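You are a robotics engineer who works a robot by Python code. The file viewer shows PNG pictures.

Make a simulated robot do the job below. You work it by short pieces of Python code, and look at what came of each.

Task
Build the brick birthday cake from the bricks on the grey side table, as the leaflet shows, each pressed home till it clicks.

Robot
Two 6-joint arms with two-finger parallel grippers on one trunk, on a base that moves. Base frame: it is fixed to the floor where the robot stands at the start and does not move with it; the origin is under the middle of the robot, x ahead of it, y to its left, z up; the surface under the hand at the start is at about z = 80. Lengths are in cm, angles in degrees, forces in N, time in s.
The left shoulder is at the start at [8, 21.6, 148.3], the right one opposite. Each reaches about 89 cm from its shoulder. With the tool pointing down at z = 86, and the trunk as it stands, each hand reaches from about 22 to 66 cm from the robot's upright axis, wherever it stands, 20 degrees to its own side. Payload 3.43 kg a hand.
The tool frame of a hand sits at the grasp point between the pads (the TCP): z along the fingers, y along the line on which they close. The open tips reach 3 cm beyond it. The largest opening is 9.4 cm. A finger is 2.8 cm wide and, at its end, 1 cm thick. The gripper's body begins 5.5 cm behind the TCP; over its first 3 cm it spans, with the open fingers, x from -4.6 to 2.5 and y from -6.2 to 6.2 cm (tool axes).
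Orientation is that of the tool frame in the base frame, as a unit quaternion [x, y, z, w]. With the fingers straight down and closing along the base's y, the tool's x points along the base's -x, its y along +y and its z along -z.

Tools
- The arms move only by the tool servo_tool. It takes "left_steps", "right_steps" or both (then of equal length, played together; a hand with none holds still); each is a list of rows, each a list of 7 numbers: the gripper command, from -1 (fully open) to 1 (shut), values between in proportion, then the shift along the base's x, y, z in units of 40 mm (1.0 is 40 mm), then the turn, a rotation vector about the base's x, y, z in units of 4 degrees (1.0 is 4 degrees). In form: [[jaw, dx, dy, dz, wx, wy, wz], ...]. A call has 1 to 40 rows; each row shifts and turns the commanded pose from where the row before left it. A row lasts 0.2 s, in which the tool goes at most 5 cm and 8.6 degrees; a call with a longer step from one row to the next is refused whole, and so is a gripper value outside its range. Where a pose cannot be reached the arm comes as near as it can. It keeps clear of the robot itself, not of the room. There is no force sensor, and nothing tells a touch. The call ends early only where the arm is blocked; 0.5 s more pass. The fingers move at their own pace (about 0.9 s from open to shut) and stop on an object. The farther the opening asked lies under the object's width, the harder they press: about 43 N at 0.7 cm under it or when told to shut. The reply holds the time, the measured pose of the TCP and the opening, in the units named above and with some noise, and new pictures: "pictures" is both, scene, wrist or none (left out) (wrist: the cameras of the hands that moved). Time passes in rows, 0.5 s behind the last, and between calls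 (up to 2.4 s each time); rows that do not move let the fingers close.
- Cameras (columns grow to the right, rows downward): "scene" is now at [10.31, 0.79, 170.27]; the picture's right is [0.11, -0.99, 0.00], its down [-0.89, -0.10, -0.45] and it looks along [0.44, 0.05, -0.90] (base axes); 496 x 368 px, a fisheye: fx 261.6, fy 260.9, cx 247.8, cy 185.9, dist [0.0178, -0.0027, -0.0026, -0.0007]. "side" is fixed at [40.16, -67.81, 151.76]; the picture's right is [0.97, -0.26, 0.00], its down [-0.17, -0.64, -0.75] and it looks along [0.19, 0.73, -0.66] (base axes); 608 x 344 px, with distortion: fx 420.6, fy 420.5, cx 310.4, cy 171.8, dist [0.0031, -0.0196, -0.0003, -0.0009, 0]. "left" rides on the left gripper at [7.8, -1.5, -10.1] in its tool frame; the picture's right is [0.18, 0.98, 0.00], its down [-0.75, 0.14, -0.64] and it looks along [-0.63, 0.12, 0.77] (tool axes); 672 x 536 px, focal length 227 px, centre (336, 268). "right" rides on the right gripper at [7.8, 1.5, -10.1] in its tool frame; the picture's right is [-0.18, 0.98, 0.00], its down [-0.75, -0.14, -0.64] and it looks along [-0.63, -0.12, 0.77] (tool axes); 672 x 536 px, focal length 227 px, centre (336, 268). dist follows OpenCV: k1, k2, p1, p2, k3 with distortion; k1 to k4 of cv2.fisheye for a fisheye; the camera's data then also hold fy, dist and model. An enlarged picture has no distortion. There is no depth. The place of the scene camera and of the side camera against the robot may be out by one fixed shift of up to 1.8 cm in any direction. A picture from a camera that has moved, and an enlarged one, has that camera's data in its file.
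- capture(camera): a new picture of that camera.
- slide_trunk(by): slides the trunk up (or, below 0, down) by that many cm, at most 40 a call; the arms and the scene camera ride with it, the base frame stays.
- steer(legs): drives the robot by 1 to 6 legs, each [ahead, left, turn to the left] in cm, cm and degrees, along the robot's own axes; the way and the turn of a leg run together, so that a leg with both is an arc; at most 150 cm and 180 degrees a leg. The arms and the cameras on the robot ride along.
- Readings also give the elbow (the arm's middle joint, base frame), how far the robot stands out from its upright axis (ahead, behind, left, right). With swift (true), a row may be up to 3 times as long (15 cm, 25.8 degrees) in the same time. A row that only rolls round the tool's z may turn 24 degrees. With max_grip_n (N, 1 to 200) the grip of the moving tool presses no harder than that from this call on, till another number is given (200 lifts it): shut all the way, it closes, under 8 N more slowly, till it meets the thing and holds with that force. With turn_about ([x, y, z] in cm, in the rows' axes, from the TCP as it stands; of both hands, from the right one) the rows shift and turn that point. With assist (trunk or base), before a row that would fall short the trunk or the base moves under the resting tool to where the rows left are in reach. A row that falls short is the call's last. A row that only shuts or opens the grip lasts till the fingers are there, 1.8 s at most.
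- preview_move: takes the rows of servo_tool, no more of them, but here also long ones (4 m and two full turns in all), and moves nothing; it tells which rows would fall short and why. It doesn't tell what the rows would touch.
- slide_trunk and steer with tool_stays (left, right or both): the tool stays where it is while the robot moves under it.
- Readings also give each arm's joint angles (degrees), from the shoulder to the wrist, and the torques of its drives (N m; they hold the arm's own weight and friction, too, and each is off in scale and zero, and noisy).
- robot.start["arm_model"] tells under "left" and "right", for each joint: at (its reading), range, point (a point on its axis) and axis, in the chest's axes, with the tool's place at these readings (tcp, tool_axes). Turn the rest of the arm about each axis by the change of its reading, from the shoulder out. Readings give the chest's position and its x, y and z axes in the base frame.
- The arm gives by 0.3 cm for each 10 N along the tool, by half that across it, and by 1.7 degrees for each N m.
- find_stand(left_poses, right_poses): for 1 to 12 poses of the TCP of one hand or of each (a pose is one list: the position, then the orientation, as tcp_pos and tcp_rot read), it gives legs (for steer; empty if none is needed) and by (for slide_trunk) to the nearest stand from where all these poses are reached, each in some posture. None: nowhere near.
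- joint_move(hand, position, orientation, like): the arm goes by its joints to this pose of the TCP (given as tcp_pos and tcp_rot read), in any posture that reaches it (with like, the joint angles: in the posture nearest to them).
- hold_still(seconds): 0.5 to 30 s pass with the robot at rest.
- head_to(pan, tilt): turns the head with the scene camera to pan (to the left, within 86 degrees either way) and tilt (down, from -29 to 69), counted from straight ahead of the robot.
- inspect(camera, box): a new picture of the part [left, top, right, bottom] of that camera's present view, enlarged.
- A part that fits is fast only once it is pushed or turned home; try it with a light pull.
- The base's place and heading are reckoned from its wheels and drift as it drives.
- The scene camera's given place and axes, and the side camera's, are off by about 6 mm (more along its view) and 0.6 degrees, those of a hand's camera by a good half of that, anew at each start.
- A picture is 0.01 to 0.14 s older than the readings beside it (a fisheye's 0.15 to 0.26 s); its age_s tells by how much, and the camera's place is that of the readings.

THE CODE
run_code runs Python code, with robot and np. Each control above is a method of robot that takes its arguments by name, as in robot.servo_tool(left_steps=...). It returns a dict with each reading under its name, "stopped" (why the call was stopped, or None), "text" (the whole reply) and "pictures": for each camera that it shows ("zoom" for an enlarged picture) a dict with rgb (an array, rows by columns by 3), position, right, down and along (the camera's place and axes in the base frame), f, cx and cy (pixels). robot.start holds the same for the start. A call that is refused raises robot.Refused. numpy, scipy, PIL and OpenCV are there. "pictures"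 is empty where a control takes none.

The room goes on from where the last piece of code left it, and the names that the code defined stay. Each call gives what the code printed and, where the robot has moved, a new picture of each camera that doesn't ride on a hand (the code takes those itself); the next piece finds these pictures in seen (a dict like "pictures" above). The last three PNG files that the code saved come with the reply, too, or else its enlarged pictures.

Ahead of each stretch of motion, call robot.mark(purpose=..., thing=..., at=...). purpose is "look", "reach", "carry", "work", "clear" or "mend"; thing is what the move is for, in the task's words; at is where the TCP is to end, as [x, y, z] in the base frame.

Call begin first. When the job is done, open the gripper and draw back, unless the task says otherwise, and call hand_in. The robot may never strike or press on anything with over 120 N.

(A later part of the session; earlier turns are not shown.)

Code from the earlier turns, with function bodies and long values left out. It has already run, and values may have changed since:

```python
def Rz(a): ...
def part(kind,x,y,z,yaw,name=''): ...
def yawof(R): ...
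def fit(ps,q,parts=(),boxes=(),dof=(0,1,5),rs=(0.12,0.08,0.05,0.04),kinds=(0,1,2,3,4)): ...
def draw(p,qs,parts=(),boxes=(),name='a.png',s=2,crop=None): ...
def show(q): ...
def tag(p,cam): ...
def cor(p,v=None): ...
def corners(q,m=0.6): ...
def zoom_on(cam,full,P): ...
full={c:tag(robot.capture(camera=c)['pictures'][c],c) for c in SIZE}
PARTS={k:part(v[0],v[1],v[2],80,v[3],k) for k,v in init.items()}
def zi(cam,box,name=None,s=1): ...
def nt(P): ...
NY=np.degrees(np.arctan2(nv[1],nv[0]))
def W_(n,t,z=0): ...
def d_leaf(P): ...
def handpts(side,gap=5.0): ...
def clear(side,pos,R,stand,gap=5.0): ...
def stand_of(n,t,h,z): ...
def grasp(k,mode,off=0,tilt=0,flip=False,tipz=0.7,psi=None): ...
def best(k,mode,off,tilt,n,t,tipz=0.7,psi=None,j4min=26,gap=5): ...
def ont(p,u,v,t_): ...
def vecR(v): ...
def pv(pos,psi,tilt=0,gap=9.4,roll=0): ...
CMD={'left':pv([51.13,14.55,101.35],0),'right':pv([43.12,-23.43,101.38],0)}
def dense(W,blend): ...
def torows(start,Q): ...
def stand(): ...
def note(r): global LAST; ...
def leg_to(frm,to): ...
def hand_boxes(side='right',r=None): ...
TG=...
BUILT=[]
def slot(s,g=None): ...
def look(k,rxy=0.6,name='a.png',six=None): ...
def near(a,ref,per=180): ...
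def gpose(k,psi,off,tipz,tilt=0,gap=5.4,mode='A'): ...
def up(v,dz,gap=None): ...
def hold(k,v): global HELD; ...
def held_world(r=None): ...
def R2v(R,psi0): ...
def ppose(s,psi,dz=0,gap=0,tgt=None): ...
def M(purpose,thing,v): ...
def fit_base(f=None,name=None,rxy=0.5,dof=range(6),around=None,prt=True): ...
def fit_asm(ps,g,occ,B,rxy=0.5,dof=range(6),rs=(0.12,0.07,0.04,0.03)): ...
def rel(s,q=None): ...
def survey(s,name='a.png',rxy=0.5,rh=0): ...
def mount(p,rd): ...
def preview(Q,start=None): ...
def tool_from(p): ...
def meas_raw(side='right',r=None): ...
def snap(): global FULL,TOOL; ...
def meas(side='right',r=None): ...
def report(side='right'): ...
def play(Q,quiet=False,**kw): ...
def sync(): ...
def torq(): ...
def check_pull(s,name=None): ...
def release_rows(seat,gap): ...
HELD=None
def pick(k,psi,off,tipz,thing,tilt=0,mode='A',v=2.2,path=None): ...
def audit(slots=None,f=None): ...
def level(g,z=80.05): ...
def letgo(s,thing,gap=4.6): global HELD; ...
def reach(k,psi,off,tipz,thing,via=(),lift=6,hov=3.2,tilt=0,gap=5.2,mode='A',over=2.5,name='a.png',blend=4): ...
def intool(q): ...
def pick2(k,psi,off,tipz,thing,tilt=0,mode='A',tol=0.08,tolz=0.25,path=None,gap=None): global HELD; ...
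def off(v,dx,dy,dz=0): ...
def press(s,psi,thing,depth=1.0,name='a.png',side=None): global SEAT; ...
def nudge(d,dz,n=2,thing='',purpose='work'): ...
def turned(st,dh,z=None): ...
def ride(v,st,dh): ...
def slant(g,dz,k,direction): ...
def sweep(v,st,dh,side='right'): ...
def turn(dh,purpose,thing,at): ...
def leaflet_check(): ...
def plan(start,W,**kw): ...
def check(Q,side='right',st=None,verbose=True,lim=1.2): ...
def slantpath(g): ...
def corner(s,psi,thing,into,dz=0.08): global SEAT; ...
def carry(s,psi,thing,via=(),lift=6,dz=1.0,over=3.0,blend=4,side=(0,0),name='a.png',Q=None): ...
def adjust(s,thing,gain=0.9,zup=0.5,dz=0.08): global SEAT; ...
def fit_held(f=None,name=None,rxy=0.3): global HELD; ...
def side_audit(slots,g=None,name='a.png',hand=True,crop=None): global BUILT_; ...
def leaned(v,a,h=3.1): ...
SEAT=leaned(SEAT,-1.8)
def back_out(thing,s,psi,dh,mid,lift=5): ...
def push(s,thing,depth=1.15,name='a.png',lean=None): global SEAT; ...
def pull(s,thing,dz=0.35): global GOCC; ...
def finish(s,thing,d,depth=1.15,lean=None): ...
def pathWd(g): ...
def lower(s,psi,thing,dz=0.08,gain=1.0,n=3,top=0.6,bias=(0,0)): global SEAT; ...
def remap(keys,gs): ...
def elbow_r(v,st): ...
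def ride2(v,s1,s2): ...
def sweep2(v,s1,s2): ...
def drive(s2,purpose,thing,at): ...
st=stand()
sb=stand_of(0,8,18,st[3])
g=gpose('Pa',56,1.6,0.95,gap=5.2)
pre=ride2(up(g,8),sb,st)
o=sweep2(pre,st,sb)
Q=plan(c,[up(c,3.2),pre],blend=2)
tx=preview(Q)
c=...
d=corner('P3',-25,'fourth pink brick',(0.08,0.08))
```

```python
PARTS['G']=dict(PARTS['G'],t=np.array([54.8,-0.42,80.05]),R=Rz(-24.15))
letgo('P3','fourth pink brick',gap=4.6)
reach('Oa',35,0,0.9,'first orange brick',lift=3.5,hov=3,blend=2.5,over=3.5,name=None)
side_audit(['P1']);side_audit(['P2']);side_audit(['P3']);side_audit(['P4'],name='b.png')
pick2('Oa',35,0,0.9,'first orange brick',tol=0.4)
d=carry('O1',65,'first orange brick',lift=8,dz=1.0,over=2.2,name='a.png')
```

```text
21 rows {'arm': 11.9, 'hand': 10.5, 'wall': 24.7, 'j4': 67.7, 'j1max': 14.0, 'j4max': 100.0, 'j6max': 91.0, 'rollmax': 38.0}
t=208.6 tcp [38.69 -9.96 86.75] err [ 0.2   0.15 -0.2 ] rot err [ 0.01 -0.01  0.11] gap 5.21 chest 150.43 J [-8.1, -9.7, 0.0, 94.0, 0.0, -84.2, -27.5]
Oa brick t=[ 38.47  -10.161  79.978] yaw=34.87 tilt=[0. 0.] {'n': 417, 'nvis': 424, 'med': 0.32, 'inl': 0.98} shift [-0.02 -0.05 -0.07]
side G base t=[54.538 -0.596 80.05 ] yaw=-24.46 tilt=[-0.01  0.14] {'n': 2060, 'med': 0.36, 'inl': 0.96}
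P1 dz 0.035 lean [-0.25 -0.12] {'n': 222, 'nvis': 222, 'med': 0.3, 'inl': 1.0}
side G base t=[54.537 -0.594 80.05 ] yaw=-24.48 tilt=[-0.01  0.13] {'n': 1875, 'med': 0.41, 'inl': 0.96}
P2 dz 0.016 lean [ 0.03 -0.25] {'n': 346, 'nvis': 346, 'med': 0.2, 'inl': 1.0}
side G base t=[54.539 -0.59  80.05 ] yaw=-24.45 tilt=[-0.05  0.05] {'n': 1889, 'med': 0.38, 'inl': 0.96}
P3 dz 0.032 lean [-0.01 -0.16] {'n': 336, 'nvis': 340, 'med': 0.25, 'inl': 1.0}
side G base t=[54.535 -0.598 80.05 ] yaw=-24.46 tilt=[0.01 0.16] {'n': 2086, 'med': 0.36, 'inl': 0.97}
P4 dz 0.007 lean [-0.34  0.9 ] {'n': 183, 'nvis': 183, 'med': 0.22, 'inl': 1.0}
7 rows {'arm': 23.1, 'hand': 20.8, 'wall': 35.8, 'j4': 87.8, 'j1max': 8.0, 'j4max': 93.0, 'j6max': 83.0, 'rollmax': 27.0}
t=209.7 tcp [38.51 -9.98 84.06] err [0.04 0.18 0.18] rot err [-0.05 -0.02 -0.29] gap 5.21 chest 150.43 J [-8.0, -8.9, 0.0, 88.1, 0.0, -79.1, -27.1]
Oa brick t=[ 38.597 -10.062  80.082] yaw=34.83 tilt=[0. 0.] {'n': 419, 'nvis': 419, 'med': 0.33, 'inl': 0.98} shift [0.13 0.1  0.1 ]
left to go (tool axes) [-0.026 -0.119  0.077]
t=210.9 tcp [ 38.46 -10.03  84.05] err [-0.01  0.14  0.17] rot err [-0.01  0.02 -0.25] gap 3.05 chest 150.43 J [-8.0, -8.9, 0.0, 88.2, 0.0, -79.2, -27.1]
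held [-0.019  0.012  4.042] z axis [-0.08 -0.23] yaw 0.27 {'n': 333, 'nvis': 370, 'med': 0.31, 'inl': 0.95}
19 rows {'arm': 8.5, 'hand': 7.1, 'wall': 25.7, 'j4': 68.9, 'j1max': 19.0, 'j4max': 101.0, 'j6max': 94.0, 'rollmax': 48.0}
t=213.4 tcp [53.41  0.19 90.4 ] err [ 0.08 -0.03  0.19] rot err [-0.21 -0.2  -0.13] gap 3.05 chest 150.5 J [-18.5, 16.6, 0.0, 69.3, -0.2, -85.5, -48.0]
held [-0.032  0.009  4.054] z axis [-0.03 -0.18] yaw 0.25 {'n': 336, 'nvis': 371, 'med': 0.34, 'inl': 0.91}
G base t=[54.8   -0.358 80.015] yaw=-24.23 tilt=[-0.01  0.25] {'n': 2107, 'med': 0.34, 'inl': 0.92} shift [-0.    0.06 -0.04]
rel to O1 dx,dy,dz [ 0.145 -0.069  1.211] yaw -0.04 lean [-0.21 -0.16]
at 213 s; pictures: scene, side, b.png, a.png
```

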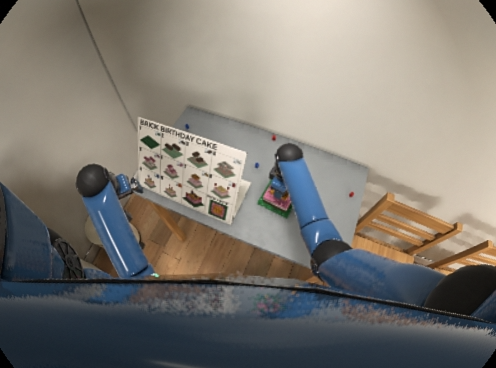

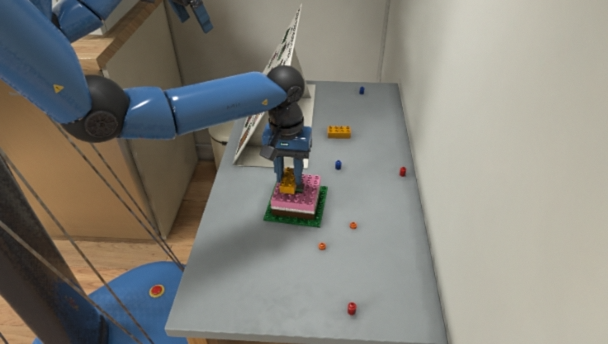

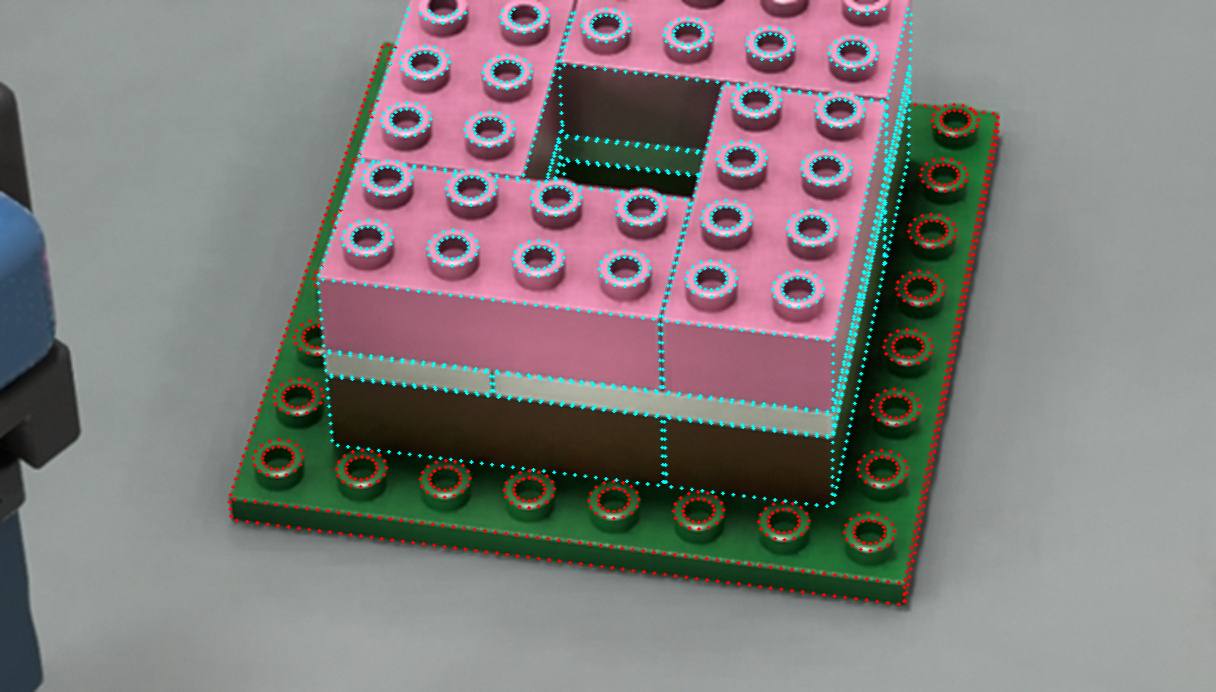

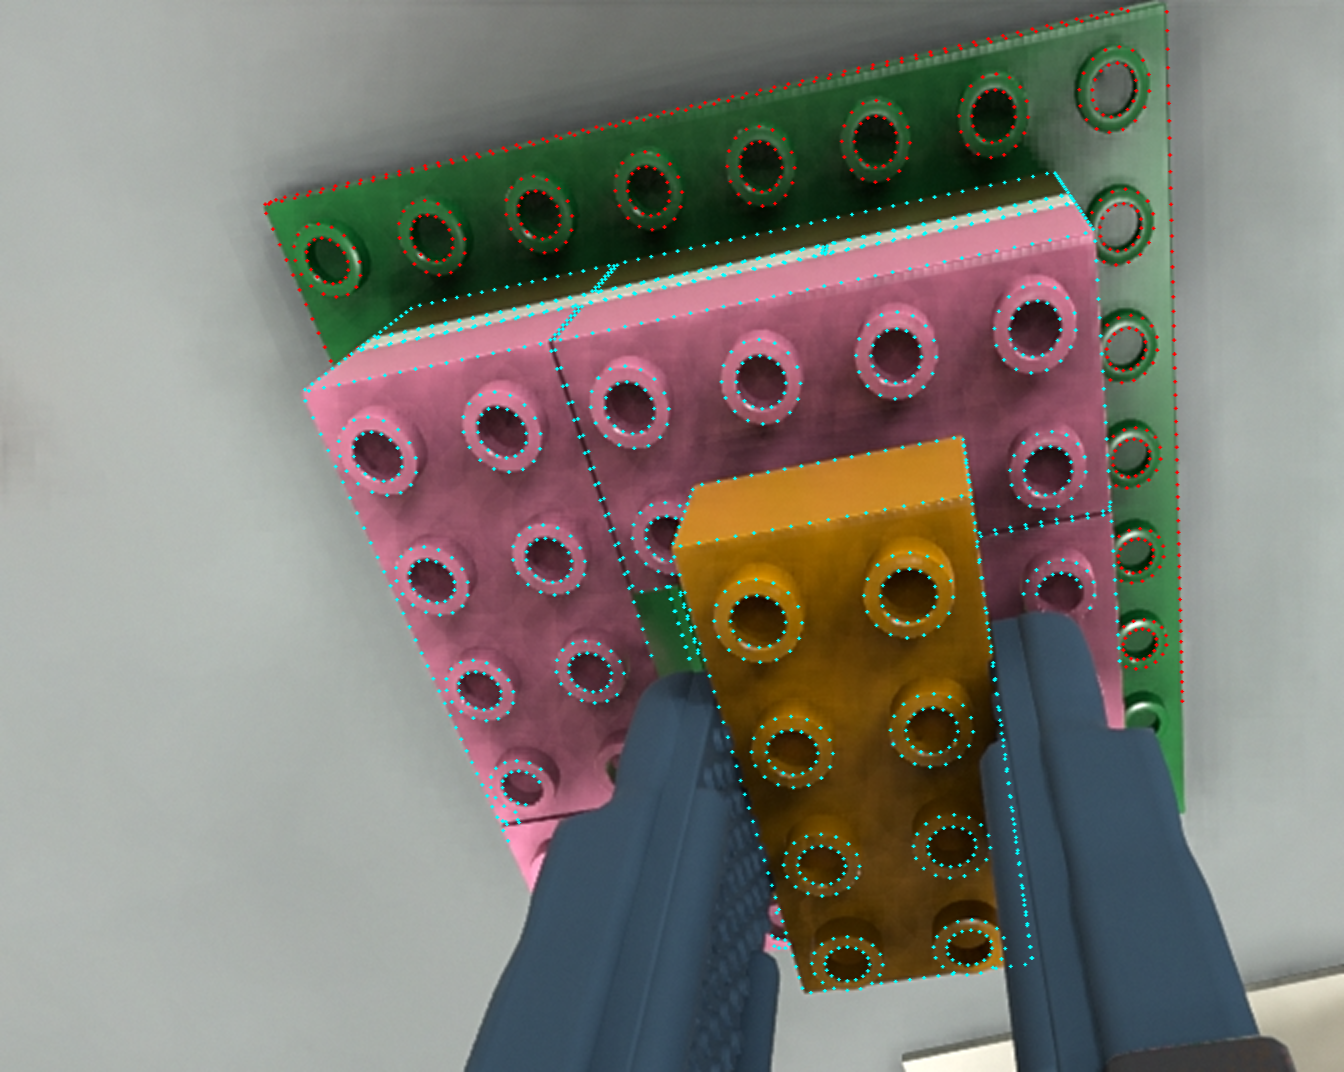

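```python
def side_audit(slots,g=None,name='a.png',hand=True,crop=None):
    g=g or PARTS['G']; top=max(TG[s][3] for s in BUILT+list(slots))+2.4
    sp=cor(zoom_on('side',full['side'],np.vstack([corners(g,0.1),corners(g,-1.8)+[0,0,top-1]]))); B=hand_boxes() if hand else []
    keep=list(BUILT); BUILT[:]=[s for s in keep if s not in slots]
    try: gs,info=fit_asm([sp],g,[slot(s,g) for s in slots],B,rxy=0.7,dof=(0,1,3,4,5),rs=(0.15,0.1,0.06,0.05))
    finally: BUILT[:]=keep
    print('side',show(gs),info); allq=[gs]+[slot(s,gs) for s in dict.fromkeys(BUILT+list(slots))]
    for s in slots:
        q0=slot(s,gs); q,info=fit([sp],q0,allq,B,dof=(2,3,4) if q0['kind'] in('brick','plate') else (2,),rs=(0.15,0.1,0.06,0.05),kinds=(0,1,2)); print(s,'dz',round((q['t']-q0['t'])[2],3),'lean',np.round(np.degrees((gs['R'].T@q['R'])[:2,2]),2),info)
    if name: draw(sp,allq,allq,B,name=name,s=2)
    return gs
d=lower('O1',65,'first orange brick',top=0.8,n=3,gain=0.85); finish('O1','first orange brick',d,lean=0);
```

```text
t=214.6 tcp [53.37  0.17 89.62] err [ 0.03 -0.12  0.35] rot err [0.08 0.3  0.02] gap 3.05 chest 150.57 J [-18.5, 17.3, 0.0, 66.7, -0.1, -84.1, -48.0]
torques [7.000e-02 1.376e+01 3.800e-01 5.090e+00 5.000e-02 2.500e-01 1.000e-02]
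held [-0.025  0.013  4.044] z axis [-0.06 -0.24] yaw 0.23 {'n': 333, 'nvis': 369, 'med': 0.35, 'inl': 0.91}
G base t=[54.834 -0.498 80.105] yaw=-24.35 tilt=[0.05 0.2 ] {'n': 2016, 'med': 0.35, 'inl': 0.93} shift [ 0.03 -0.14  0.09]
rel to O1 dx,dy,dz [-0.018 -0.008  0.352] yaw 0.16 lean [0.26 0.08]
t=215.6 tcp [53.3   0.3  89.23] err [-0.03  0.01  1.19] rot err [0.08 0.06 0.08] gap 3.05 chest 150.54 J [-18.5, 17.8, 0.0, 65.1, -0.2, -82.9, -48.0]
torques [-0.74  6.33  0.3   1.32  0.59  1.05  0.01]
G base t=[54.789 -0.355 80.052] yaw=-24.28 tilt=[0.03 0.15] {'n': 2052, 'med': 0.35, 'inl': 0.92} shift [-0.05  0.14 -0.05]
held [-0.025  0.012  4.041] z axis [-0.  -0.2] yaw 0.23 {'n': 334, 'nvis': 369, 'med': 0.35, 'inl': 0.9}
rel to O1 dx,dy,dz [-0.016 -0.008  0.016] yaw 0.15 lean [ 0.01 -0.02]
side G base t=[54.558 -0.637 80.052] yaw=-24.61 tilt=[-0.07  0.14] {'n': 1995, 'med': 0.4, 'inl': 0.93}
O1 dz 0.03 lean [0.02 0.09] {'n': 264, 'nvis': 293, 'med': 0.36, 'inl': 0.91}
t=216.7 tcp [53.22  0.32 89.48] err [-0.11  0.02 -0.06] rot err [0.07 0.41 0.01] gap 3.05 chest 150.45 J [-18.6, 17.0, 0.0, 67.0, -0.1, -84.2, -47.9]
torques [ 1.000e-02  1.648e+01  4.400e-01  7.200e+00 -4.000e-02  7.000e-02
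  0.000e+00]
held [-0.026  0.013  4.041] z axis [ 0.01 -0.23] yaw 0.22 {'n': 333, 'nvis': 370, 'med': 0.35, 'inl': 0.91}
G base t=[54.648 -0.348 80.294] yaw=-24.35 tilt=[0.37 0.19] {'n': 2036, 'med': 0.35, 'inl': 0.94} shift [ 0.02 -0.01 -0.02]
rel to O1 dx,dy,dz [-0.016 -0.007  0.018] yaw 0.16 lean [ 0.06 -0.07]
at 217 s; pictures: scene, side, a.png
```

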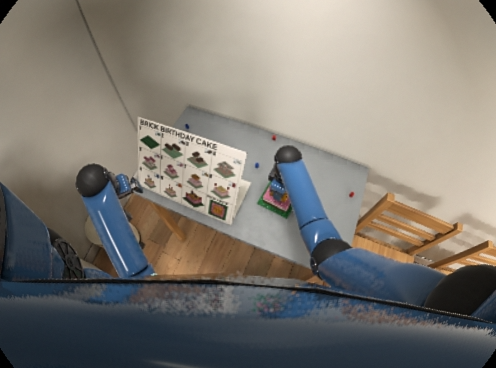

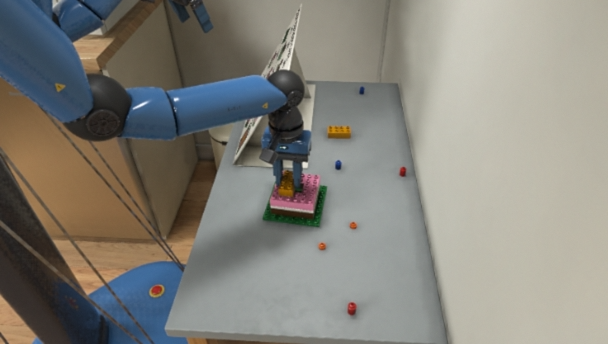

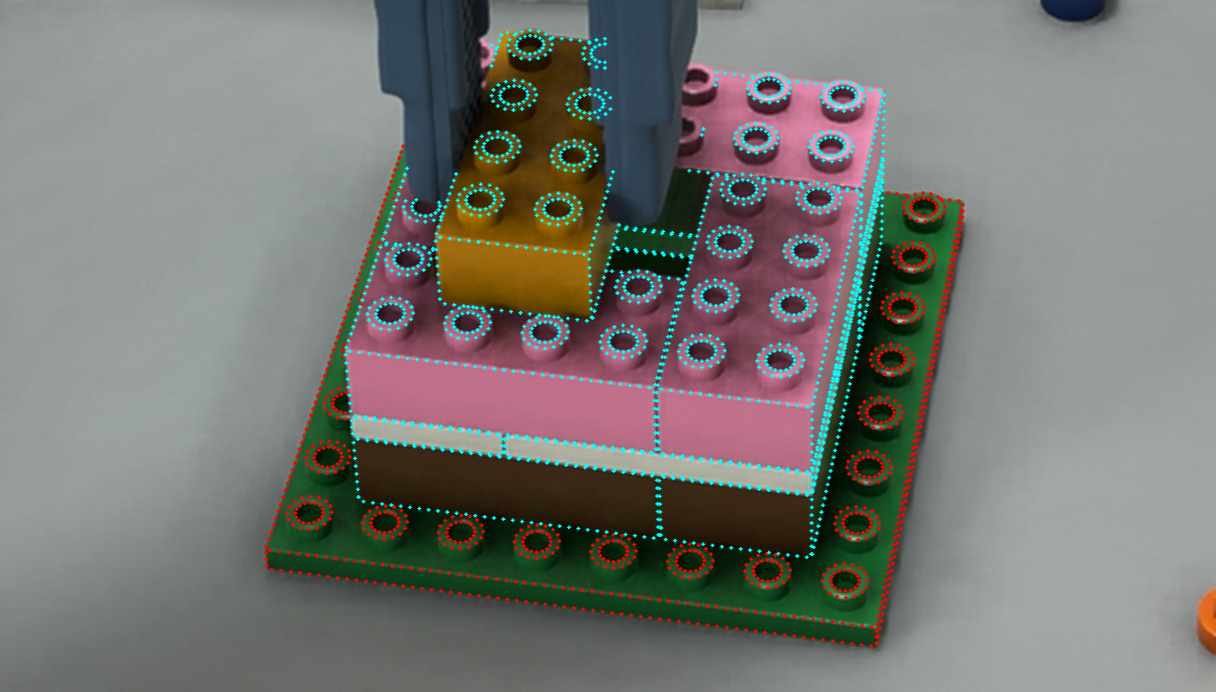

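```python
PARTS['G']=dict(PARTS['G'],t=np.array([54.78,-0.38,80.05]),R=Rz(-24.28))
remap(['Ob','Ra','Rb','La','Lb','Da','Db'],part('base',54.55,-0.62,80.05,-24.56))
for t_ in (18,20,22,24):
  for h_ in (28,30,32,34,36,38,40):
    s2=stand_of(10,t_,h_,150.45); g=gpose('Ob',74,0,1.05,gap=7.8,mode='L'); cs=[clear('right',slant(g,z,0.4,25)[:3],vecR(g),s2,7.8) for z in(0,2,5)]
    if not cs[0] or not 24<cs[0]['j4']<36: continue
    o='t%d h%d Ob j4 %.0f %s hand %.1f'%(t_,h_,cs[0]['j4'],'/'.join('%.1f'%c['arm'] for c in cs),cs[0]['hand'])
    for k,psi,tl in [('Rb',-18,14),('La',0,0),('Ra',-25,0),('Da',-25,0),('Db',-25,0)]:
        g=gpose(k,psi,0,0.8,tl); c=clear('right',g[:3],vecR(g),s2,3.5); o+=' | %s %s'%(k,'j4 %.0f a%.1f w%.1f e%.0f'%(c['j4'],c['arm'],c['wall'],elbow_r(up(g,6),s2)) if c else 'X')
    o+=' | '+' '.join('%s %.1f'%(s,elbow_r(pv(slot(s)['t']+[0,0,7],-25,tl),s2)) for s,tl in(('O2',0),('R1',14),('R2',0),('L1',12),('L2',0),('D2',0)))
    print(o)
```

```text
t18 h38 Ob j4 28 2.4/3.0/4.3 hand 3.5 | Rb j4 35 a8.5 w1.4 e35 | La j4 66 a2.9 w14.3 e27 | Ra j4 70 a25.2 w11.8 e30 | Da j4 75 a16.7 w11.2 e26 | Db j4 87 a20.5 w17.7 e21 | O2 20.4 R1 23.6 R2 19.8 L1 21.1 L2 19.1 D2 19.1
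t18 h40 Ob j4 34 1.7/2.5/3.8 hand 3.5 | Rb j4 39 a8.1 w1.4 e35 | La j4 68 a2.9 w14.3 e27 | Ra j4 70 a24.5 w11.8 e30 | Da j4 76 a16.4 w11.2 e26 | Db j4 88 a20.2 w17.7 e20 | O2 19.9 R1 23.3 R2 19.3 L1 20.7 L2 18.4 D2 18.4
t20 h34 Ob j4 28 2.4/3.0/4.3 hand 3.5 | Rb j4 32 a8.4 w1.4 e35 | La j4 65 a2.7 w14.3 e27 | Ra j4 67 a25.0 w11.8 e31 | Da j4 74 a16.4 w11.2 e27 | Db j4 86 a20.3 w17.7 e21 | O2 20.8 R1 23.7 R2 20.4 L1 21.4 L2 19.5 D2 19.5
t20 h36 Ob j4 34 1.7/2.4/3.8 hand 3.5 | Rb j4 37 a8.0 w1.4 e35 | La j4 67 a2.6 w14.3 e27 | Ra j4 68 a24.4 w11.8 e31 | Da j4 75 a16.1 w11.2 e27 | Db j4 86 a20.0 w17.7 e21 | O2 20.3 R1 23.5 R2 19.8 L1 20.9 L2 18.9 D2 18.9
t22 h30 Ob j4 26 2.4/2.9/4.3 hand 3.5 | Rb j4 28 a8.5 w1.4 e35 | La j4 64 a2.4 w14.3 e27 | Ra j4 64 a25.0 w11.8 e32 | Da j4 72 a16.1 w11.2 e27 | Db j4 84 a20.0 w17.7 e22 | O2 21.1 R1 23.8 R2 20.9 L1 21.6 L2 19.9 D2 19.9
t22 h32 Ob j4 33 1.6/2.4/3.8 hand 3.5 | Rb j4 33 a7.9 w1.4 e35 | La j4 66 a2.3 w14.3 e27 | Ra j4 65 a24.4 w11.8 e32 | Da j4 73 a15.8 w11.2 e27 | Db j4 85 a19.7 w17.7 e22 | O2 20.7 R1 23.6 R2 20.4 L1 21.2 L2 19.3 D2 19.3
t24 h28 Ob j4 32 1.6/2.4/3.8 hand 3.5 | Rb j4 29 a8.0 w1.4 e35 | La j4 65 a2.0 w14.3 e27 | Ra j4 62 a24.3 w11.8 e33 | Da j4 71 a15.5 w11.2 e28 | Db j4 83 a19.5 w17.7 e23 | O2 21.1 R1 23.6 R2 21.1 L1 21.4 L2 19.7 D2 19.8
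at 217 s; pictures: none, as the robot has not moved
```

```python
st=stand(); sm=stand_of(3,16,24,st[3]); sf=stand_of(10,20,34.6,st[3]); g=gpose('Ob',74,0,1.05,gap=7.8,mode='L')
mid=slant(g,12,0.4,25); pre=ride2(mid,sf,st); print(nt(mid[:3]),nt(pre[:3]),pre[3])
o1=sweep2(pre,st,sm); o2=sweep2(ride2(pre,st,sm),sm,sf); assert min(*o1.values(),*o2.values())>2
c=up(SEAT,0,4.6); Q=plan(c,[up(c,3.2),pre],blend=2.5); check(Q); tx=preview(Q); print(tx)
if 'every row' in tx:
    letgo('O1','first orange brick',gap=4.6); c=CMD['right']
    M('reach','second orange brick',g); play(plan(c,[up(c,3.2),pre],blend=2.5),quiet=True)
    s1=stand(); r=note(robot.steer(legs=[leg_to(s1,sm),leg_to(sm,sf)])); s3=stand(); CMD['right']=ride2(CMD['right'],s1,s3); report(); print(np.round(s3,2),nt(np.array([s3[0],s3[1],0])),round(s3[2]-NY,1),r['stopped'],'bump' in r['text'])
    look('Ob',rxy=1.0,name='a.png'); g=gpose('Ob',74,0,1.05,gap=7.8,mode='L'); check([g]); leaflet_check()
```

```text
[65.1 47.4 96.1] [60.4 18.2 96.1] 57.18789936054442
sweep {'arm': 8.2, 'hand': 6.9, 'wall': 13.3}
sweep {'arm': 7.4, 'hand': 7.2, 'wall': 10.6}
11 rows {'arm': 8.4, 'hand': 6.8, 'wall': 14.9, 'j4': 53.2, 'j1max': 19.0, 'j4max': 71.0, 'j6max': 89.0, 'rollmax': 48.0}
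every row is in reach
t=221.9 tcp [76.57 25.28 96.12] err [-0.11  0.1   0.02] rot err [-0.04  0.22  0.06] gap 7.83 chest 150.51 J [-13.5, 33.2, 0.0, 53.5, 0.2, -86.9, -44.1]
[ 15.79  15.96  16.83 150.51] [10.  20.1  0. ] 35.0 None False
Ob brick t=[72.135 23.341 80.066] yaw=-15.39 tilt=[0. 0.] {'n': 401, 'nvis': 401, 'med': 0.34, 'inl': 0.97} shift [-0.14  0.61  0.02]
1 rows {'arm': 2.0, 'hand': 3.2, 'wall': 14.4, 'j4': 29.7, 'j1max': 14.0, 'j4max': 30.0, 'j6max': 63.0, 'rollmax': 43.0}
leaflet shift px [(0, 0, 0.9), (0, 0, 1.0), (0, 0, 0.83)]
at 222 s; pictures: scene, side, a.png
```

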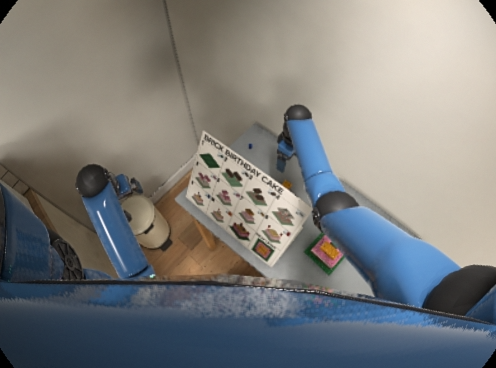

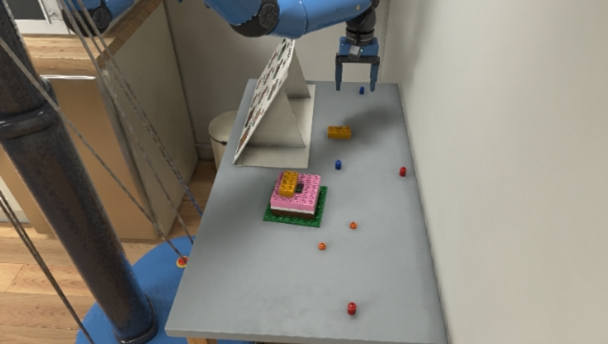

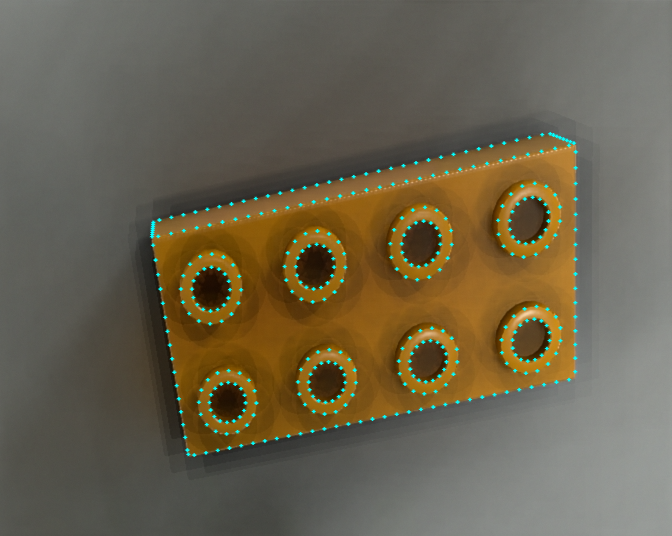

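```python
sync(); h=slant(g,2.8,0.35,25); Q=plan(CMD['right'],[h],v=2.6); check(Q); M('reach','second orange brick',g); play(Q); look('Ob',name=None)
pick2('Ob',74,0,1.05,'second orange brick',mode='L',tol=0.3,tolz=0.25,path=lambda g: plan(CMD['right'],[slant(g,1.4,0.2,25),g],v=1.2,blend=0.6)); leaflet_check()
fS=tag(robot.capture(camera='scene')['pictures']['scene'],'scene'); sp=cor(zoom_on('scene',fS,np.vstack([corners(PARTS['G'],1),corners(PARTS['G'],0)+[0,0,6]])))
gs,info=fit_asm([sp],PARTS['G'],[],[],rxy=0.7,dof=(0,1,5),rs=(0.2,0.15,0.1)); print(show(gs),info)
```

```text
11 rows {'arm': 2.9, 'hand': 4.8, 'wall': 11.0, 'j4': 39.6, 'j1max': 14.0, 'j4max': 52.0, 'j6max': 85.0, 'rollmax': 44.0}
t=223.6 tcp [72.83 23.62 87.1 ] err [-0.19 -0.14  0.19] rot err [ 0.06  0.27 -0.1 ] gap 7.83 chest 150.51 J [-14.0, 30.4, 0.0, 41.1, 0.2, -71.7, -43.7]
Ob brick t=[72.07  23.324 80.133] yaw=-15.39 tilt=[0. 0.] {'n': 399, 'nvis': 400, 'med': 0.34, 'inl': 0.95} shift [-0.06 -0.02  0.07]
9 rows {'arm': 2.0, 'hand': 3.2, 'wall': 13.9, 'j4': 30.2, 'j1max': 14.0, 'j4max': 40.0, 'j6max': 71.0, 'rollmax': 44.0}
t=224.9 tcp [72.3  23.32 83.91] err [ 0.23 -0.   -0.27] rot err [ 0.22 -0.08 -0.15] gap 7.83 chest 150.51 J [-14.1, 33.4, 0.0, 29.4, 0.2, -62.6, -43.6]
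Ob brick t=[72.154 23.319 79.96 ] yaw=-15.44 tilt=[0. 0.] {'n': 399, 'nvis': 400, 'med': 0.3, 'inl': 0.93} shift [ 0.08 -0.01 -0.17]
left to go (tool axes) [ 0.043  0.142 -0.099]
t=226.3 tcp [72.29 23.32 83.94] err [ 0.22 -0.   -0.24] rot err [ 0.25 -0.02 -0.13] gap 6.25 chest 150.51 J [-14.1, 33.4, 0.0, 29.4, 0.2, -62.6, -43.6]
held [0.034 0.005 3.992] z axis [-0.05 -0.07] yaw 0.21 {'n': 362, 'nvis': 368, 'med': 0.38, 'inl': 0.91}
leaflet shift px [(0, 0, 0.88), (0, 0, 1.0), (-5, 8, 0.47)]
G base t=[5.4531e+01 2.0000e-03 8.0050e+01] yaw=-23.73 tilt=[0. 0.] {'n': 2504, 'med': 0.25, 'inl': 0.94}
at 226 s; pictures: scene, side, a.png
```

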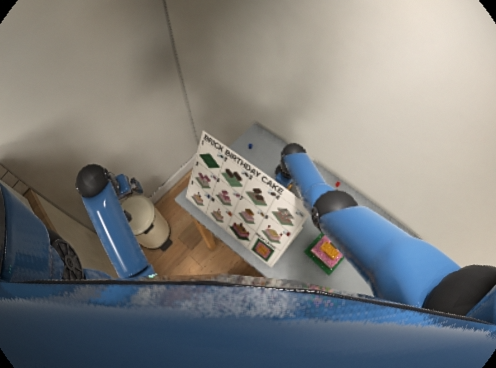

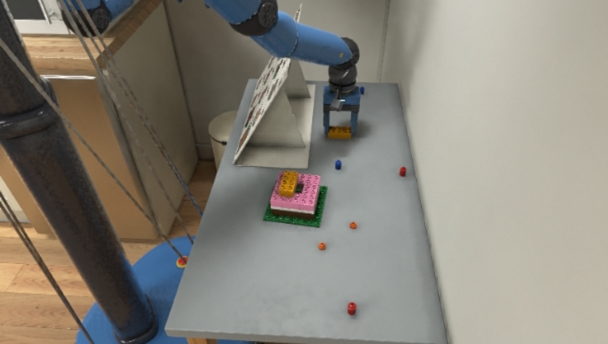

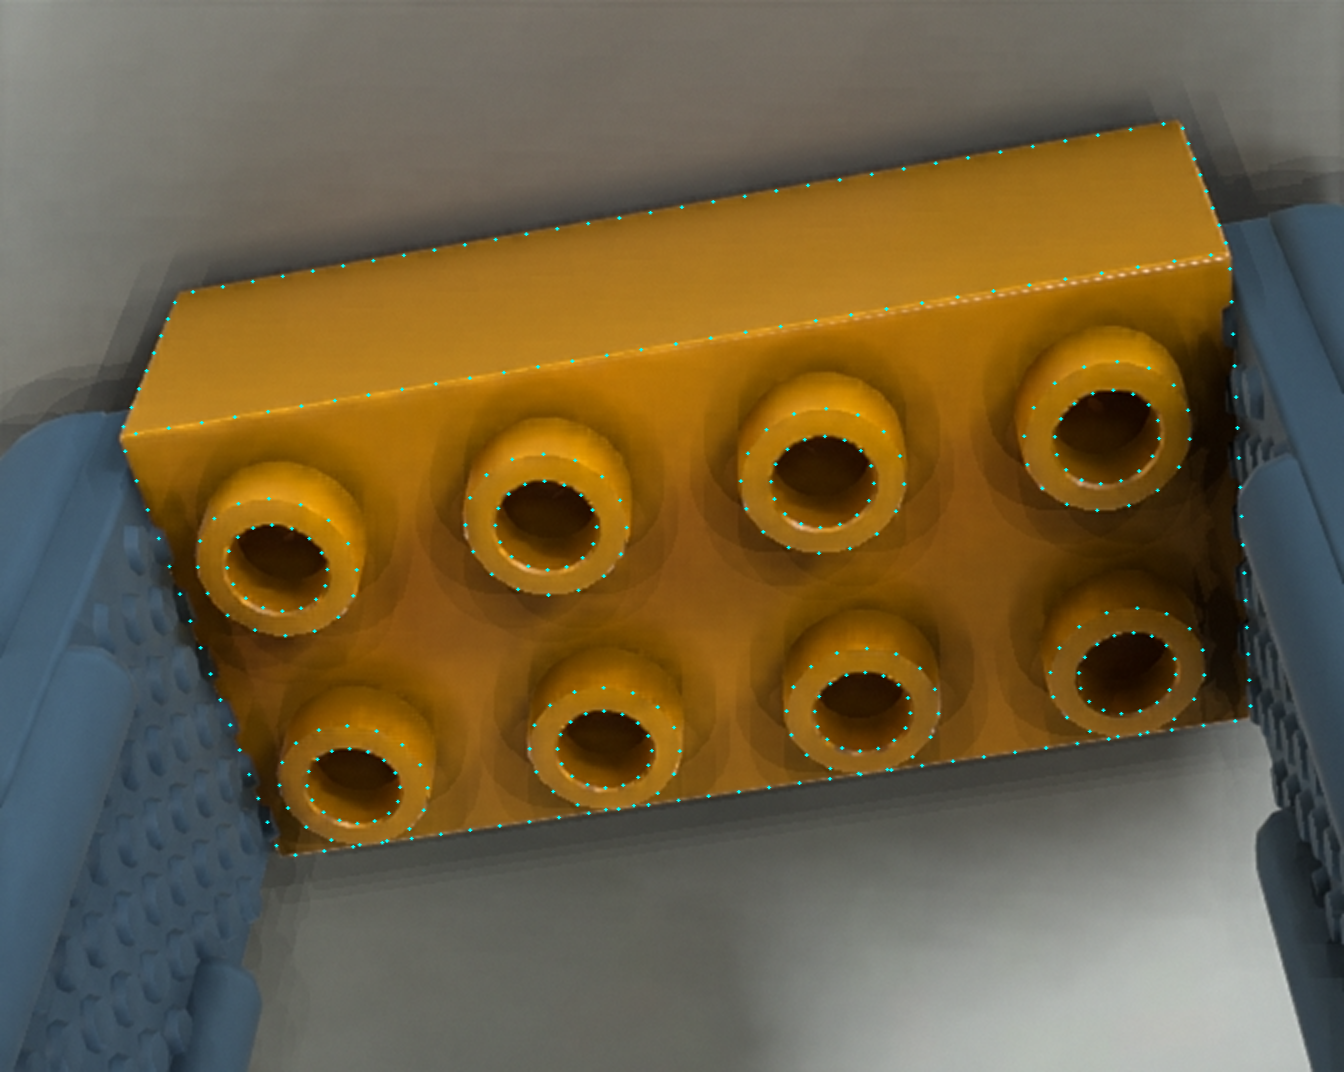

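```python
np.set_printoptions(precision=2,suppress=True)
print(CMD['right'], HELD, BUILT)
for k in PARTS: print(k, PARTS[k]['kind'], PARTS[k]['t'], round(yawof(PARTS[k]['R']),1))
print(TG)
print(stand())
```

```text
[72.07 23.32 84.18 74.61  0.    0.    0.  ] {'kind': 'brick', 'name': 'Ob', 't': array([0.03, 0.  , 3.99]), 'R': array([[ 0., -1., -0.],
       [-1., -0., -0.],
       [ 0.,  0., -1.]])} ['B1', 'B2', 'B4', 'B3', 'W1', 'W2', 'W3', 'W4', 'P2', 'P1', 'P4', 'P3', 'O1']
G base [54.78 -0.38 80.05] -24.3
Ba brick [ 46.46 -24.55  80.03] -49.2
Bb brick [ 74.13 -14.06  80.  ] 7.1
Bc brick [74.49  1.63 80.18] -32.2
Bd brick [75.81 32.59 79.94] 12.7
Wa plate [ 62.78 -23.59  80.03] 58.2
Wb plate [78.01 13.17 80.07] -37.9
Wc plate [87.13 23.2  80.04] -20.0
Wd plate [76.95 44.05 80.19] 85.5
Pa brick [ 34.18 -20.41  80.09] 55.9
Pb brick [40.18  7.91 80.14] 80.8
Pc brick [73.56 -5.36 80.03] -8.5
Pd brick [89.1  34.63 80.04] 72.0
Oa brick [ 38.6  -10.06  80.08] 34.8
Ob brick [72.15 23.32 79.96] -15.4
Ra cyl [ 58.15 -29.71  80.05] 0.3
Rb cyl [82.64  2.81 80.05] 0.3
La cyl [67.85  9.28 80.05] 0.3
Lb cyl [86.15 42.31 80.05] 0.3
Da dot [ 65.14 -10.3   80.05] 0.3
Db dot [ 56.97 -14.09  80.05] 0.3
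{'B1': ('brick', -3.2, 1.6, 0.64, 90), 'B2': ('brick', 3.2, -1.6, 0.64, 90), 'B3': ('brick', -1.6, -3.2, 0.64, 0), 'B4': ('brick', 1.6, 3.2, 0.64, 0), 'W1': ('plate', -1.6, 3.2, 2.56, 0), 'W2': ('plate', -3.2, -1.6, 2.56, 90), 'W3': ('plate', 1.6, -3.2, 2.56, 0), 'W4': ('plate', 3.2, 1.6, 2.56, 90), 'P1': ('brick', -3.2, 1.6, 3.2, 90), 'P2': ('brick', 3.2, -1.6, 3.2, 90), 'P3': ('brick', -1.6, -3.2, 3.2, 0), 'P4': ('brick', 1.6, 3.2, 3.2, 0), 'O1': ('brick', -1.6, 0, 5.12, 90), 'O2': ('brick', 1.6, 0, 5.12, 90), 'R1': ('cyl', -4, 4, 5.12, 0), 'R2': ('cyl', 4, -4, 5.12, 0), 'L1': ('cyl', 0.8, 2.4, 7.04, 0), 'L2': ('cyl', -0.8, -2.4, 7.04, 0), 'D1': ('dot', 0.8, 2.4, 8.96, 0), 'D2': ('dot', -0.8, -2.4, 8.96, 0)}
(15.73, 15.94, np.float64(16.816690566263954), 150.51)
at 226 s; pictures: none, as the robot has not moved
```

```python
from PIL import Image
Image.fromarray(robot.capture(camera='scene')['pictures']['scene']['rgb']).save('a.png')
Image.fromarray(robot.capture(camera='side')['pictures']['side']['rgb']).save('b.png')
Image.fromarray(robot.capture(camera='right')['pictures']['right']['rgb']).save('c.png')
```

```text
at 226 s; pictures: a.png, b.png, c.png
```

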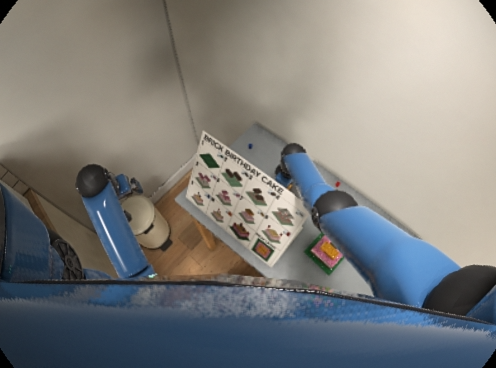

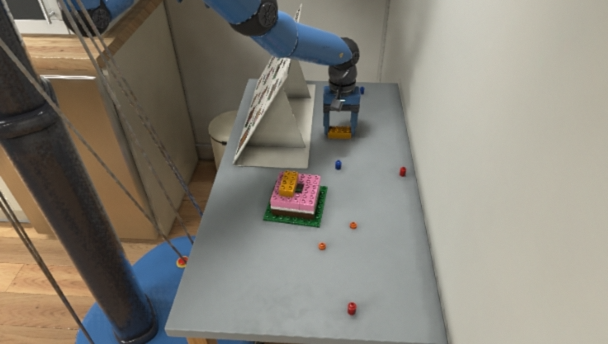

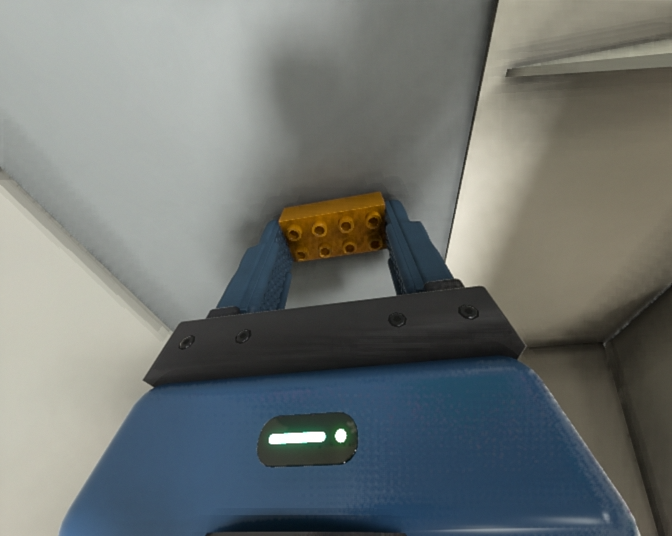

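```python
PARTS['G']=part('base',54.65,-0.03,80.05,-23.8,'G')
remap(['Ra','Rb','La','Lb','Da','Db'], part('base',54.55,-0.62,80.05,-24.56))
for k in ['Ra','Rb','La','Lb','Da','Db']: print(k,PARTS[k]['t'],nt(PARTS[k]['t']))
c=CMD['right'].copy(); print(nt(c[:3]))
h=off(ppose('O2',-24,1.5),0.45,0); print(h,nt(h[:3]))
for lift,mid in [(8,pv(W_(62,27,94.5),35,0,0)),(9,pv(W_(62,24,95),25,0,0)),(7,pv(W_(62,26,94),30,0,0))]:
    Q=plan(c,[slant(c,lift,0.35,25),mid,up(h,3),h],blend=[4,5,2.0])
    try: check(Q)
    except Exception as e: print(e)
    print(preview(Q))
    print(np.array([np.r_[nt(q[:3]),q[3],clear('right',q[:3],vecR(q),stand(),6.4)['arm'],clear('right',q[:3],vecR(q),stand(),6.4)['hand'],elbow_r(q,stand())] for q in Q]))
```

```text
Ra [ 58.26 -29.34  80.05] [64.5 -9.7 80. ]
Rb [82.48  3.39 80.05] [77.3 28.9 80. ]
La [67.64  9.74 80.05] [61.2 30.3 80. ]
Lb [85.66 42.92 80.05] [68.  67.5 80. ]
Da [65.1  -9.86 80.05] [64.9 10.9 80. ]
Db [ 56.96 -13.72  80.05] [58.4  4.7 80. ]
[61.2 44.6 84.2]
[ 56.55  -0.87  90.66 -23.59   0.05   0.07   0.  ] [54.  16.8 90.7]
35 rows {'arm': 2.3, 'hand': 5.4, 'wall': 13.2, 'j4': 34.8, 'j1max': 14.0, 'j4max': 109.0, 'j6max': 98.0, 'rollmax': 44.0}
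every row is in reach
[[ 61.5   44.9   85.3   74.61   2.3    4.5   33.67]
 [ 62.2   45.5   88.1   74.61   3.42   6.09  33.2 ]
 [ 63.    45.3   91.4   72.55   4.44   7.91  32.59]
 [ 63.    42.2   92.7   65.82   3.82   8.27  31.1 ]
 [ 62.8   38.8   93.1   58.85   3.48   7.41  29.78]
 [ 62.5   35.3   93.5   51.87   3.92   6.44  28.66]
 [ 62.3   31.9   93.9   44.88   4.99   6.44  27.69]
 [ 61.9   29.    94.2   37.57   6.18   6.57  26.79]
 [ 61.1   26.8   94.3   30.24   7.1    6.13  25.94]
 [ 60.3   25.1   94.3   22.91   7.81   5.76  25.14]
 [ 59.3   23.6   94.2   15.59   7.53   5.51  24.36]
 [ 58.4   22.3   94.1    8.26   7.37   5.38  23.62]
 [ 57.4   21.1   94.     0.93   7.45   5.48  22.91]
 [ 56.4   19.8   93.9   -6.4    7.76   5.81  22.22]
 [ 55.4   18.5   93.8  -13.72   8.29   6.34  21.54]
 [ 54.4   17.2   93.4  -21.05   9.02   7.05  20.88]
 [ 54.    16.8   91.5  -23.59   9.3    7.3   20.68]
 [ 54.    16.8   90.7  -23.59   9.28   7.38  20.71]]
35 rows {'arm': 2.3, 'hand': 6.0, 'wall': 13.0, 'j4': 34.8, 'j1max': 14.0, 'j4max': 109.0, 'j6max': 98.0, 'rollmax': 44.0}
every row is in reach
[[ 61.5   44.9   85.3   74.61   2.3    4.5   33.67]
 [ 62.2   45.6   88.1   74.61   3.42   6.1   33.2 ]
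 [ 63.    45.9   91.5   73.72   4.77   7.99  32.95]
 [ 63.3   43.4   93.4   67.28   4.48   8.82  31.67]
 [ 63.1   40.    93.7   59.92   3.87   7.88  30.32]
 [ 62.8   36.6   94.    52.56   4.     6.54  29.18]
 [ 62.6   33.3   94.3   45.2    4.78   6.19  28.19]
 [ 62.4   29.9   94.5   37.84   6.05   6.56  27.3 ]
 [ 62.    26.9   94.7   30.48   7.45   7.03  26.46]
 [ 61.3   24.7   94.8   23.12   8.47   6.89  25.61]
 [ 60.3   23.    94.7   15.76   8.72   6.73  24.75]
 [ 59.2   21.6   94.5    8.4    8.54   6.56  23.91]
 [ 58.1   20.4   94.3    1.04   8.39   6.42  23.09]
 [ 56.9   19.3   94.1   -6.32   8.4    6.44  22.32]
 [ 55.6   18.3   93.9  -13.69   8.64   6.68  21.58]
 [ 54.4   17.2   93.4  -21.05   9.11   7.13  20.88]
 [ 54.    16.8   91.5  -23.59   9.3    7.3   20.68]
 [ 54.    16.8   90.7  -23.59   9.28   7.38  20.71]]
33 rows {'arm': 2.3, 'hand': 5.7, 'wall': 13.3, 'j4': 34.9, 'j1max': 14.0, 'j4max': 109.0, 'j6max': 97.0, 'rollmax': 44.0}
every row is in reach
[[ 61.5   44.9   85.4   74.61   2.31   4.52  33.66]
 [ 62.3   45.6   88.3   74.54   3.46   6.17  33.17]
 [ 62.8   44.1   91.2   70.02   3.9    7.71  32.01]
 [ 62.7   40.8   92.    62.45   3.18   7.74  30.51]
 [ 62.6   37.3   92.4   54.88   3.17   6.69  29.28]
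 [ 62.4   33.9   92.9   47.31   3.93   6.11  28.24]
 [ 62.2   30.4   93.4   39.74   5.27   6.33  27.32]
 [ 61.7   27.7   93.7   32.16   6.52   6.54  26.46]
 [ 60.9   25.6   93.8   24.59   7.5    6.2   25.6 ]
 [ 60.    23.9   93.9   17.02   7.99   5.93  24.75]
 [ 58.9   22.5   93.9    9.45   7.78   5.74  23.92]
 [ 57.8   21.2   93.8    1.88   7.71   5.7   23.13]
 [ 56.7   19.9   93.8   -5.7    7.9    5.92  22.36]
 [ 55.6   18.6   93.7  -13.27   8.34   6.37  21.62]
 [ 54.4   17.3   93.4  -20.84   9.02   7.04  20.91]
 [ 54.    16.8   91.6  -23.59   9.3    7.3   20.68]
 [ 54.    16.8   90.7  -23.59   9.28   7.38  20.71]]
at 226 s; pictures: scene, side
```

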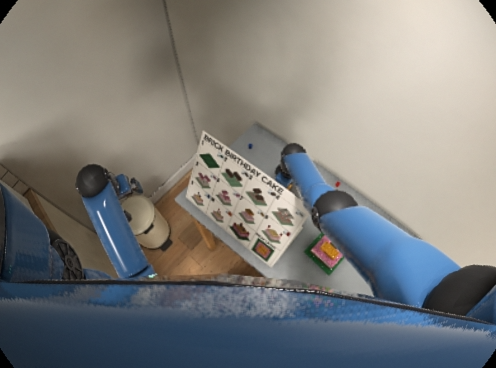

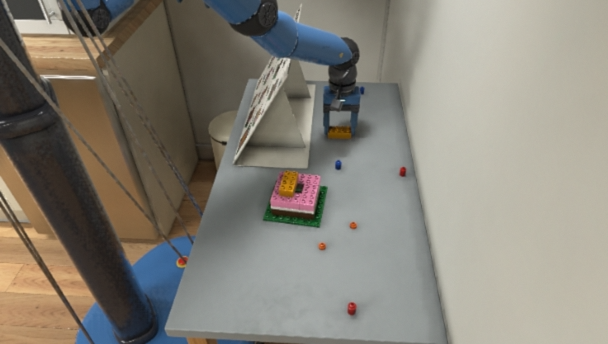

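```python
Q=plan(c,[slant(c,9,0.35,25),pv(W_(62,24,95),25,0,0),up(h,3),h],blend=[4,5,2.0])
d=carry('O2',-24,'orange brick (step 7)',Q=Q)
zi('side',[250,145,352,223],'b.png',1)
```

```text
35 rows {'arm': 2.3, 'hand': 6.0, 'wall': 13.0, 'j4': 34.8, 'j1max': 14.0, 'j4max': 109.0, 'j6max': 98.0, 'rollmax': 44.0}
t=230.3 tcp [56.8  -0.85 90.4 ] err [ 0.25  0.02 -0.26] rot err [-0.34  0.04  0.15] gap 6.25 chest 150.51 J [13.4, -13.2, 0.0, 103.6, -0.3, -90.4, 26.8]
held [0.04 0.   3.99] z axis [-0.24 -0.06] yaw 0.21 {'n': 364, 'nvis': 368, 'med': 0.27, 'inl': 0.93}
G base t=[54.8  -0.02 80.06] yaw=-23.78 tilt=[-0.    0.26] {'n': 2835, 'med': 0.38, 'inl': 0.9} shift [0.15 0.01 0.01]
rel to O2 dx,dy,dz [ 0.54 -0.01  1.22] yaw 0.13 lean [0.2  0.09]
at 230 s; pictures: scene, side, a.png, b.png
```

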